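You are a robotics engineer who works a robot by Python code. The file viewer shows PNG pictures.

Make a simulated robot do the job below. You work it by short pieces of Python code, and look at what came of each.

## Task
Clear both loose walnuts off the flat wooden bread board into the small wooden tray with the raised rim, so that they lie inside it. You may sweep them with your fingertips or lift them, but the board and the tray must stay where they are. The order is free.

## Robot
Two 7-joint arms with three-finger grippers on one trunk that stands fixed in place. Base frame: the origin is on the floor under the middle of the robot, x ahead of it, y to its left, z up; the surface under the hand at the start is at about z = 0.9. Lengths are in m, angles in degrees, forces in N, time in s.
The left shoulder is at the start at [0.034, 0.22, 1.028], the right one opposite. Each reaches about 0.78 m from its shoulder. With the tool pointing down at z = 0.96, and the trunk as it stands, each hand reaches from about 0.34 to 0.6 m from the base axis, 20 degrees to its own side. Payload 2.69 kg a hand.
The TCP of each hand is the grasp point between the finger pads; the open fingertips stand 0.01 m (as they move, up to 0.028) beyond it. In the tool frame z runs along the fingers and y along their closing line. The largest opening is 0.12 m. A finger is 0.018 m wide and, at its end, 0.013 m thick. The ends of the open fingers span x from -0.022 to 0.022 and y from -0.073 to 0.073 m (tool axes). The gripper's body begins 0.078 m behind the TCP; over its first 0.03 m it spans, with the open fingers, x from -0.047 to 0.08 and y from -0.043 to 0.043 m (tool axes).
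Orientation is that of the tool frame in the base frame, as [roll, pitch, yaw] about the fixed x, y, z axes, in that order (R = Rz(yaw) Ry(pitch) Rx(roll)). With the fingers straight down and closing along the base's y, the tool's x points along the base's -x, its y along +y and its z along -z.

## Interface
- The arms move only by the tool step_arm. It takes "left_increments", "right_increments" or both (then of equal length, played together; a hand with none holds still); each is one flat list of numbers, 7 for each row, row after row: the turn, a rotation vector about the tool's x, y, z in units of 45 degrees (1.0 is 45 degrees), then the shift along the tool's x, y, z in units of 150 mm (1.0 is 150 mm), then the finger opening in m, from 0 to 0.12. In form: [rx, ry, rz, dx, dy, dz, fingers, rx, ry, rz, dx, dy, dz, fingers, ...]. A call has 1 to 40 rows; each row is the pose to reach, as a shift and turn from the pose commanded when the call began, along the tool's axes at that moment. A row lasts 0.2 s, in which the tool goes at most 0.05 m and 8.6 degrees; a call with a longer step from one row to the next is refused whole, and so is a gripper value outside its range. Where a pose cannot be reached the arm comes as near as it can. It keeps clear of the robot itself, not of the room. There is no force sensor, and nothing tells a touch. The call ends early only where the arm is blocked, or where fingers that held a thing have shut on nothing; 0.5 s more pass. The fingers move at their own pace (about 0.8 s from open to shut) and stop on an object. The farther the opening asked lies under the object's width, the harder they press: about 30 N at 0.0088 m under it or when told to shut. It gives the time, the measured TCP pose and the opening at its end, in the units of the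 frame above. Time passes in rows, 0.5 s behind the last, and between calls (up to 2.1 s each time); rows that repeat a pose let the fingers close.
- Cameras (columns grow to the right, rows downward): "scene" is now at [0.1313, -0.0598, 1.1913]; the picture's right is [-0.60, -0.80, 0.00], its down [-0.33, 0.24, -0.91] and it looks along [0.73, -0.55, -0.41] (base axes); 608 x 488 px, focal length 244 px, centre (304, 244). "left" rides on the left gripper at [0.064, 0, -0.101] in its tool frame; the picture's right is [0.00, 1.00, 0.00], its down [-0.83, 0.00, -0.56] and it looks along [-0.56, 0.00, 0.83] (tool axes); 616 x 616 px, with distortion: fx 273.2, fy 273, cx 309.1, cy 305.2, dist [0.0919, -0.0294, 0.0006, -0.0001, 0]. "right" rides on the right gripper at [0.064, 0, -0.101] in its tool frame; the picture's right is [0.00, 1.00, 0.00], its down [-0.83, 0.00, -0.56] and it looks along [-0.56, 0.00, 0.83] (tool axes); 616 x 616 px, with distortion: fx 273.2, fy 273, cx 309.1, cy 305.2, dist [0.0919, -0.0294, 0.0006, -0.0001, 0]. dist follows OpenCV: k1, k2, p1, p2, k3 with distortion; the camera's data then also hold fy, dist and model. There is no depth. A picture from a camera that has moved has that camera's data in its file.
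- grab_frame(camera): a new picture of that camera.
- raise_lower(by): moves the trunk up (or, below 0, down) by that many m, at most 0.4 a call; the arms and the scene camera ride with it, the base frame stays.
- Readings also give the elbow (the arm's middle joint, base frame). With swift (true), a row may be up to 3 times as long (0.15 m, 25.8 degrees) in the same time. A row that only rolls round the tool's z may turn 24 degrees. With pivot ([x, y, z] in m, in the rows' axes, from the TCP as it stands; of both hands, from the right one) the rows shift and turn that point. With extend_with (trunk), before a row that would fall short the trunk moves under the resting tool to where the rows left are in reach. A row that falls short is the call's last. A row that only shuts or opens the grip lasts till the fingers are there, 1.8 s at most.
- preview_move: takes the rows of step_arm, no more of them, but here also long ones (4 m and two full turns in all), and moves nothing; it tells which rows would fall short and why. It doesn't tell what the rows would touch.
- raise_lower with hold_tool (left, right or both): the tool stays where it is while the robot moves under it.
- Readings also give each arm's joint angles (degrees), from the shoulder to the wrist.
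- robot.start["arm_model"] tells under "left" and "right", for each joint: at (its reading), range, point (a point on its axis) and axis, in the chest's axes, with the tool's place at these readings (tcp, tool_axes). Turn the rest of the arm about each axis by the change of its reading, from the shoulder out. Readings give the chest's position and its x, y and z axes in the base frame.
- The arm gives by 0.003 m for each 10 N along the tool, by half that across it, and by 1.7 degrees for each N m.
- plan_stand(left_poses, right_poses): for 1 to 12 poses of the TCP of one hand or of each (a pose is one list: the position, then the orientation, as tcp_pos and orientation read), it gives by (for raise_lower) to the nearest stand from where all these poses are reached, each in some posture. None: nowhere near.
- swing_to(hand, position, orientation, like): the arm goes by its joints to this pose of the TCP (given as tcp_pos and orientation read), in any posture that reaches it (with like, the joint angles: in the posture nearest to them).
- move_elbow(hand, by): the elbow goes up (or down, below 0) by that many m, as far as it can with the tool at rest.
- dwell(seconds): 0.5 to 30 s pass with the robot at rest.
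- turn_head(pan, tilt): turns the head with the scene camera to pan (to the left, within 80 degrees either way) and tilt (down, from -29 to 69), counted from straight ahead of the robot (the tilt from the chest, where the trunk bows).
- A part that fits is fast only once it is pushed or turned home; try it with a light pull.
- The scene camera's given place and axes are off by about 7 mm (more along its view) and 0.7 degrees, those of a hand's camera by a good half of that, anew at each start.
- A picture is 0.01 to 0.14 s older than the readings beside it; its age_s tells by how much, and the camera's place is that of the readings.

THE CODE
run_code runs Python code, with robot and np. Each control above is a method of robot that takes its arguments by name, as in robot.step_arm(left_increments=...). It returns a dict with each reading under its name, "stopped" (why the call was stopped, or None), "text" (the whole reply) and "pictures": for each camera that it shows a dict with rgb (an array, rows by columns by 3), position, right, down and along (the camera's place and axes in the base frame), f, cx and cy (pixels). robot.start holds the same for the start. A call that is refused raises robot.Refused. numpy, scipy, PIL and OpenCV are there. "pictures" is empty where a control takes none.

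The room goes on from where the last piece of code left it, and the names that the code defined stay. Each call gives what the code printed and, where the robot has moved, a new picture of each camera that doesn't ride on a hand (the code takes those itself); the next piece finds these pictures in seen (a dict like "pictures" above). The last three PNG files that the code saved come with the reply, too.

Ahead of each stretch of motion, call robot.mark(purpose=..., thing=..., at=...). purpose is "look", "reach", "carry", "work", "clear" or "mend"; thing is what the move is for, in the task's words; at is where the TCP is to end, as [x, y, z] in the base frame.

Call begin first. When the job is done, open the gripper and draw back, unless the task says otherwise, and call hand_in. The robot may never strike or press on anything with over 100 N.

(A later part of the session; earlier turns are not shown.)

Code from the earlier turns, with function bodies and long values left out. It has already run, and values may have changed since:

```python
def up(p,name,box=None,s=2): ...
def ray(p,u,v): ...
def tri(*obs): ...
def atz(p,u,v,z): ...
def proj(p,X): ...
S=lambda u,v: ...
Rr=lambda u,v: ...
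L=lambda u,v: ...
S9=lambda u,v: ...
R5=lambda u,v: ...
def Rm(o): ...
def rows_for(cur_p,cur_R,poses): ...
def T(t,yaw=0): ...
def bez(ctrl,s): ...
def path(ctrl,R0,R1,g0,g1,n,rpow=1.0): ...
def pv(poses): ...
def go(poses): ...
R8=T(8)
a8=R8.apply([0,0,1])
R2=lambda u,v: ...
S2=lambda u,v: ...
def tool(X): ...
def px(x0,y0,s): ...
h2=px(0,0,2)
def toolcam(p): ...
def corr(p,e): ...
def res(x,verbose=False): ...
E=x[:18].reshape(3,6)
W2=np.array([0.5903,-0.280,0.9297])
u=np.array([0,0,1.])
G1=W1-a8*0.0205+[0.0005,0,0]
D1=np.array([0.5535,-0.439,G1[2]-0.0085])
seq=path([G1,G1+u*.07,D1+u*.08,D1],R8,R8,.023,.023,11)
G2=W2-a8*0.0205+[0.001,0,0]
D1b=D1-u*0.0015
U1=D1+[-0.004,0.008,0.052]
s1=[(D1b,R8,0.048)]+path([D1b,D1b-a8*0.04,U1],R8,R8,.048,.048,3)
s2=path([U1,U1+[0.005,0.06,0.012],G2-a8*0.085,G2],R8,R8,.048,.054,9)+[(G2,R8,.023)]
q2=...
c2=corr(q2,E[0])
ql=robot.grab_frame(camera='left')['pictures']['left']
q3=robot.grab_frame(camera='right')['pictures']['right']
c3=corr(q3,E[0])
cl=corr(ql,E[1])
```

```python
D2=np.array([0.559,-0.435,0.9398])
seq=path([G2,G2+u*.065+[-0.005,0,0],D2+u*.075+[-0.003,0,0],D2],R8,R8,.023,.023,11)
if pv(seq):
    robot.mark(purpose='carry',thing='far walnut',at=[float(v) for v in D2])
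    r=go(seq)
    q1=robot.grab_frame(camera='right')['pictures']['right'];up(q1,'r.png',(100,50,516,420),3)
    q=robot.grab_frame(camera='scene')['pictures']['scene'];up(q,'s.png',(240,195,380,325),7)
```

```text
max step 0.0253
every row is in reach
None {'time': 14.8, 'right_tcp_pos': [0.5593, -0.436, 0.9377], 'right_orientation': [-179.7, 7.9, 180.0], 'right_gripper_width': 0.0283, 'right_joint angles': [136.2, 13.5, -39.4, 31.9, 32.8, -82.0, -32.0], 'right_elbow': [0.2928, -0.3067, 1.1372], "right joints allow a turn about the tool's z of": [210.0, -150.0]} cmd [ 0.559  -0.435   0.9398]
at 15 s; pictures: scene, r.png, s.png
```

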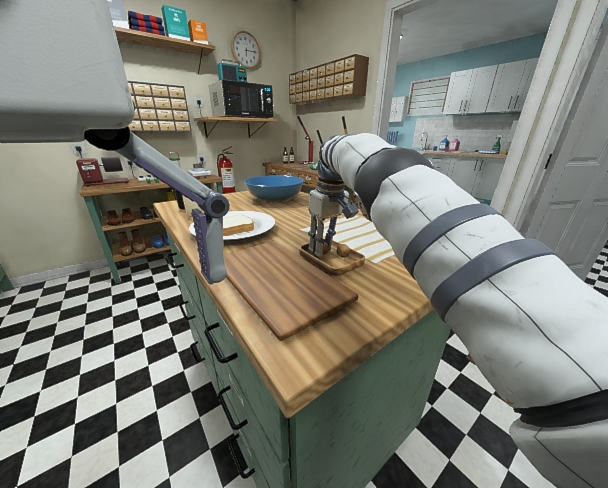

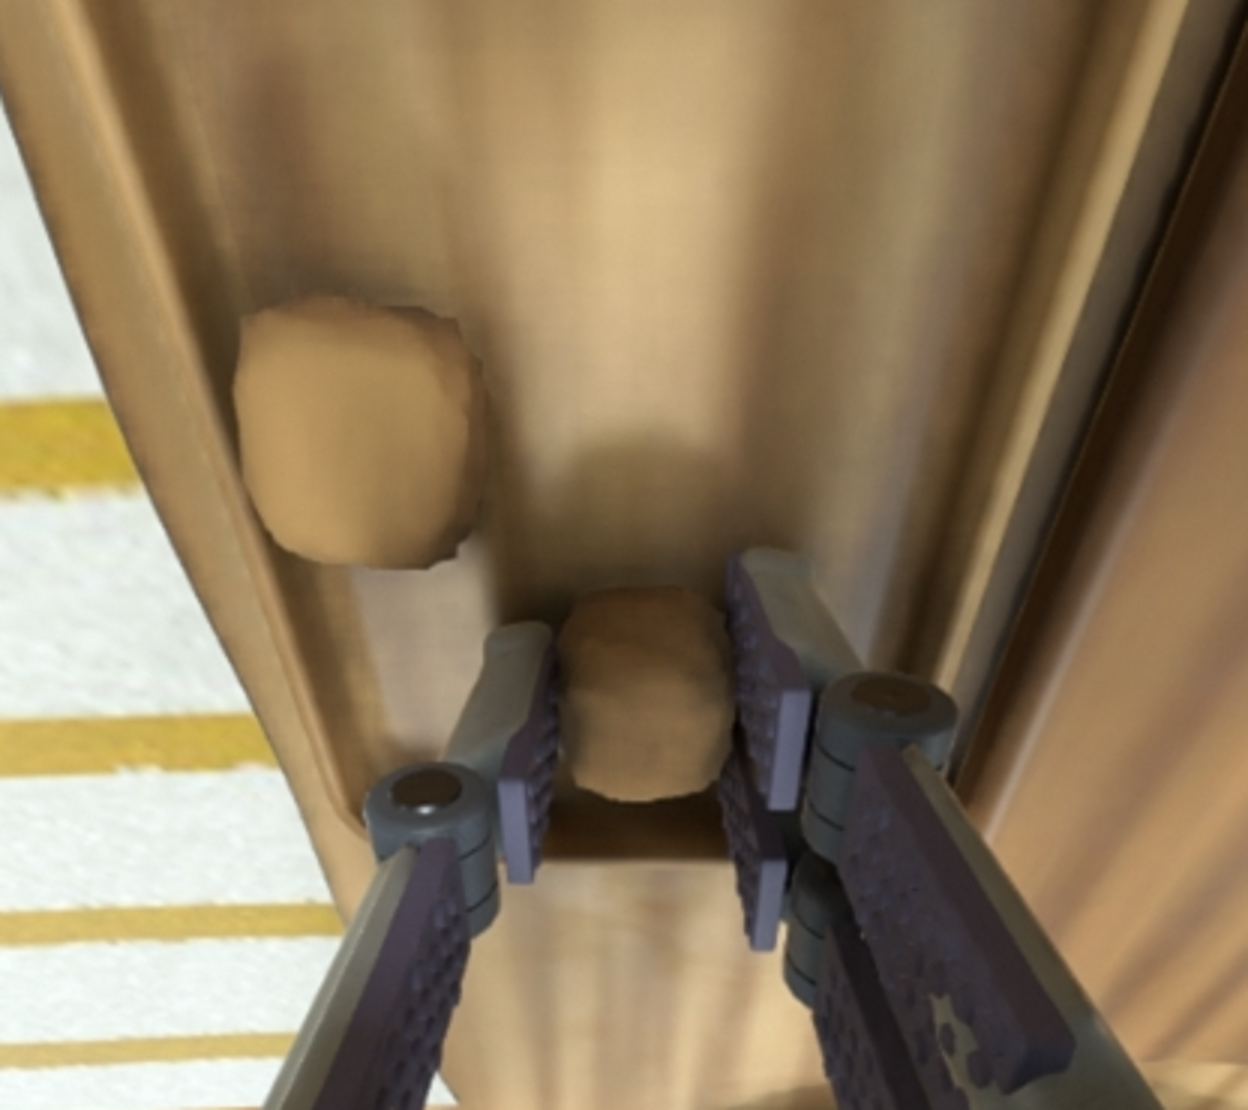

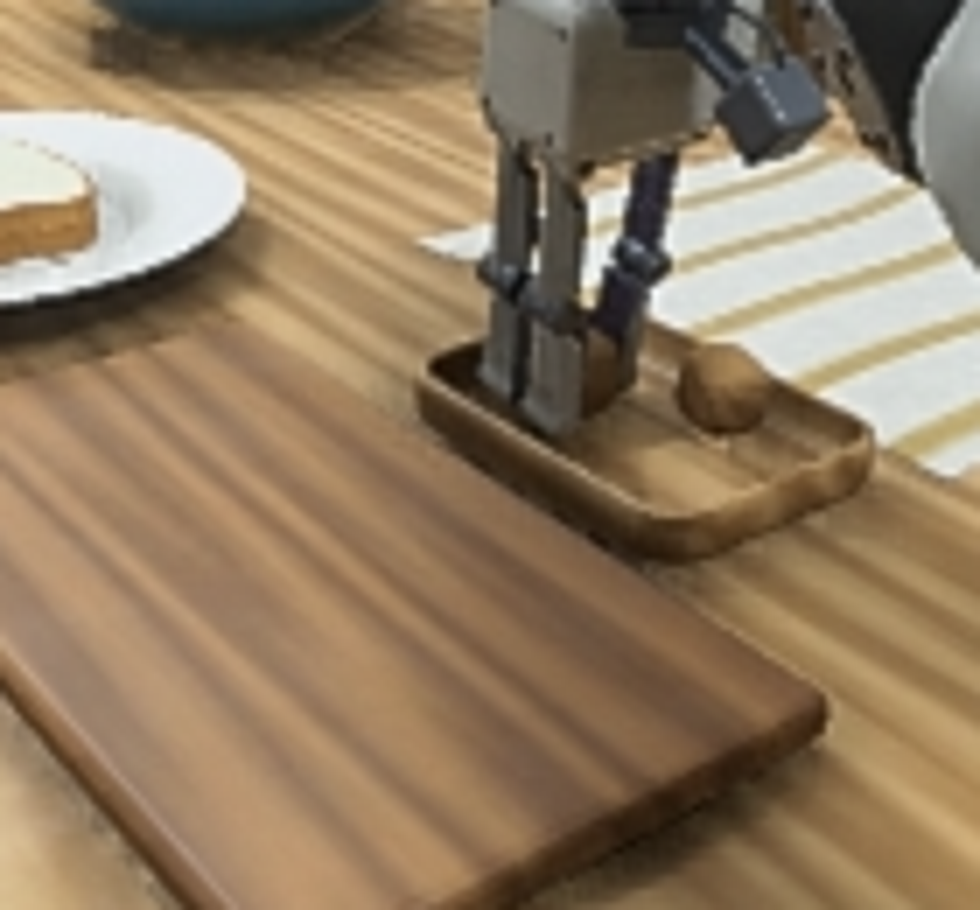

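```python
U2=np.array([0.50,-0.44,1.06])
pp=path([D2,D2-a8*0.07,U2],R8,R8,.044,.044,7)
gs=[.044,.044,.044,.05,.065,.08,.08]
seq=[(D2,R8,.044)]+[(p,R,g) for (p,R,_),g in zip(pp,gs)]
if pv(seq):
    robot.mark(purpose='clear',thing='far walnut',at=[float(v) for v in U2])
    r=go(seq)
    q1=robot.grab_frame(camera='right')['pictures']['right'];up(q1,'r.png',None,2)
    q=robot.grab_frame(camera='scene')['pictures']['scene'];up(q,'s.png',(190,180,430,360),5)
```

```text
max step 0.0257
every row is in reach
None {'time': 17.4, 'right_tcp_pos': [0.499, -0.4406, 1.0587], 'right_orientation': [-179.9, 8.2, -180.0], 'right_gripper_width': 0.0795, 'right_joint angles': [152.4, 10.3, -47.6, 39.2, 32.1, -92.5, -36.7], 'right_elbow': [0.2493, -0.29, 1.2111], "right joints allow a turn about the tool's z of": [210.0, -150.0]} cmd [ 0.5  -0.44  1.06]
at 17 s; pictures: scene, r.png, s.png
```

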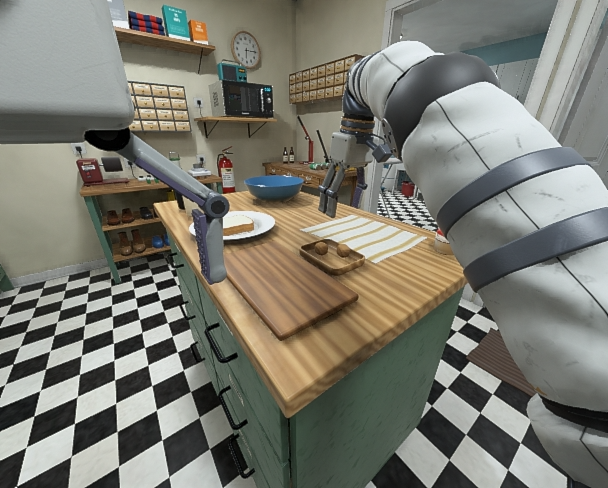

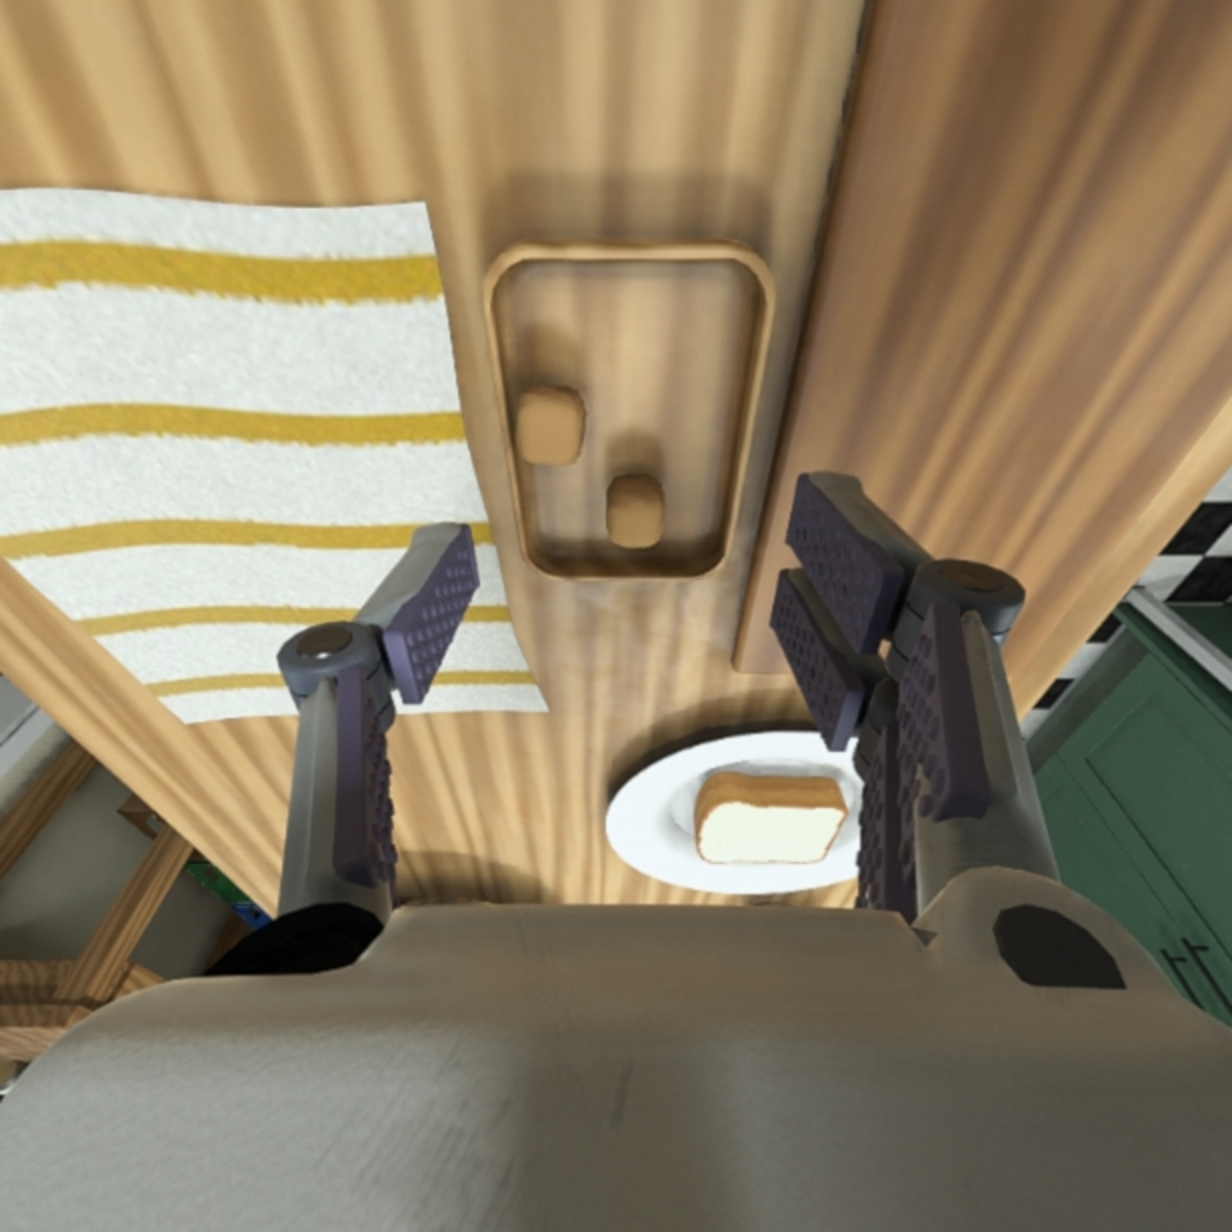

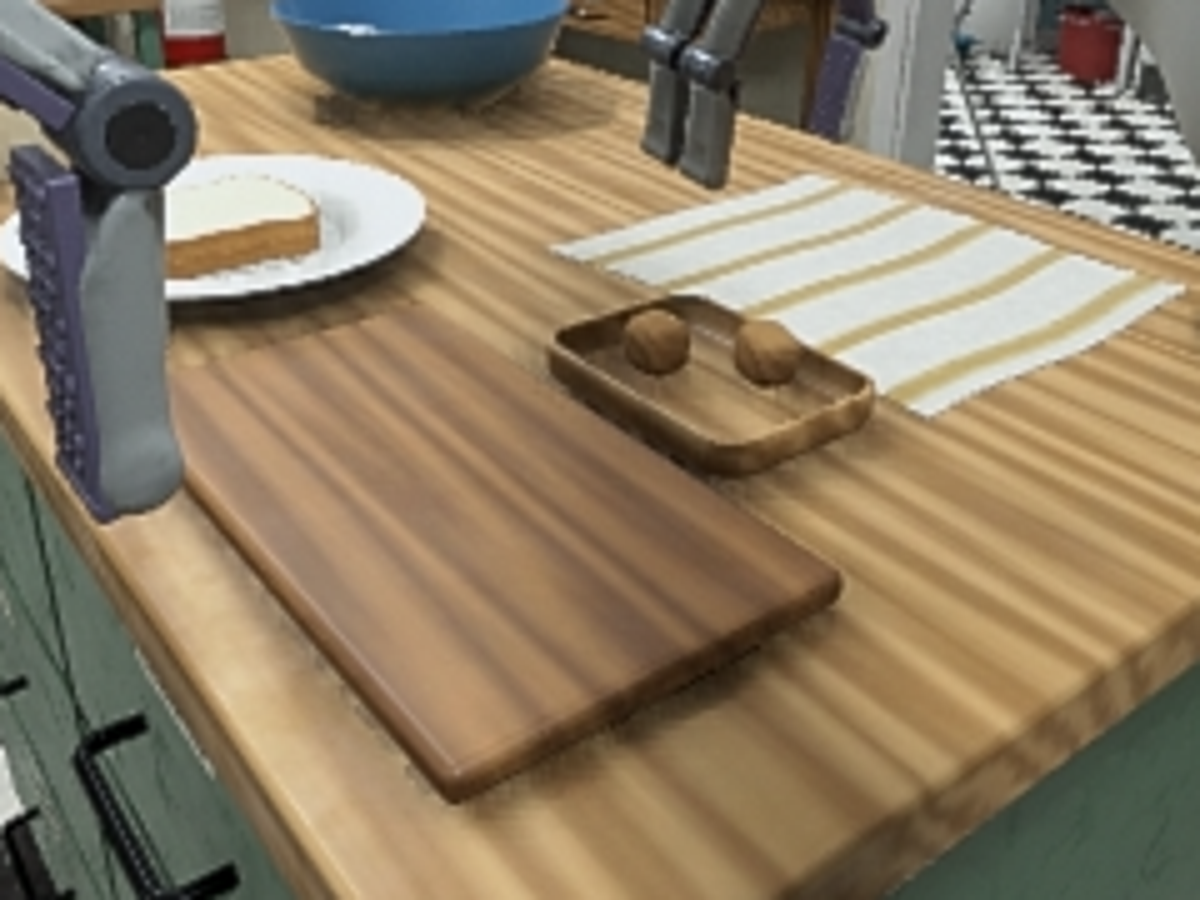

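Request:
hand_in()

```text
Handed in.
```

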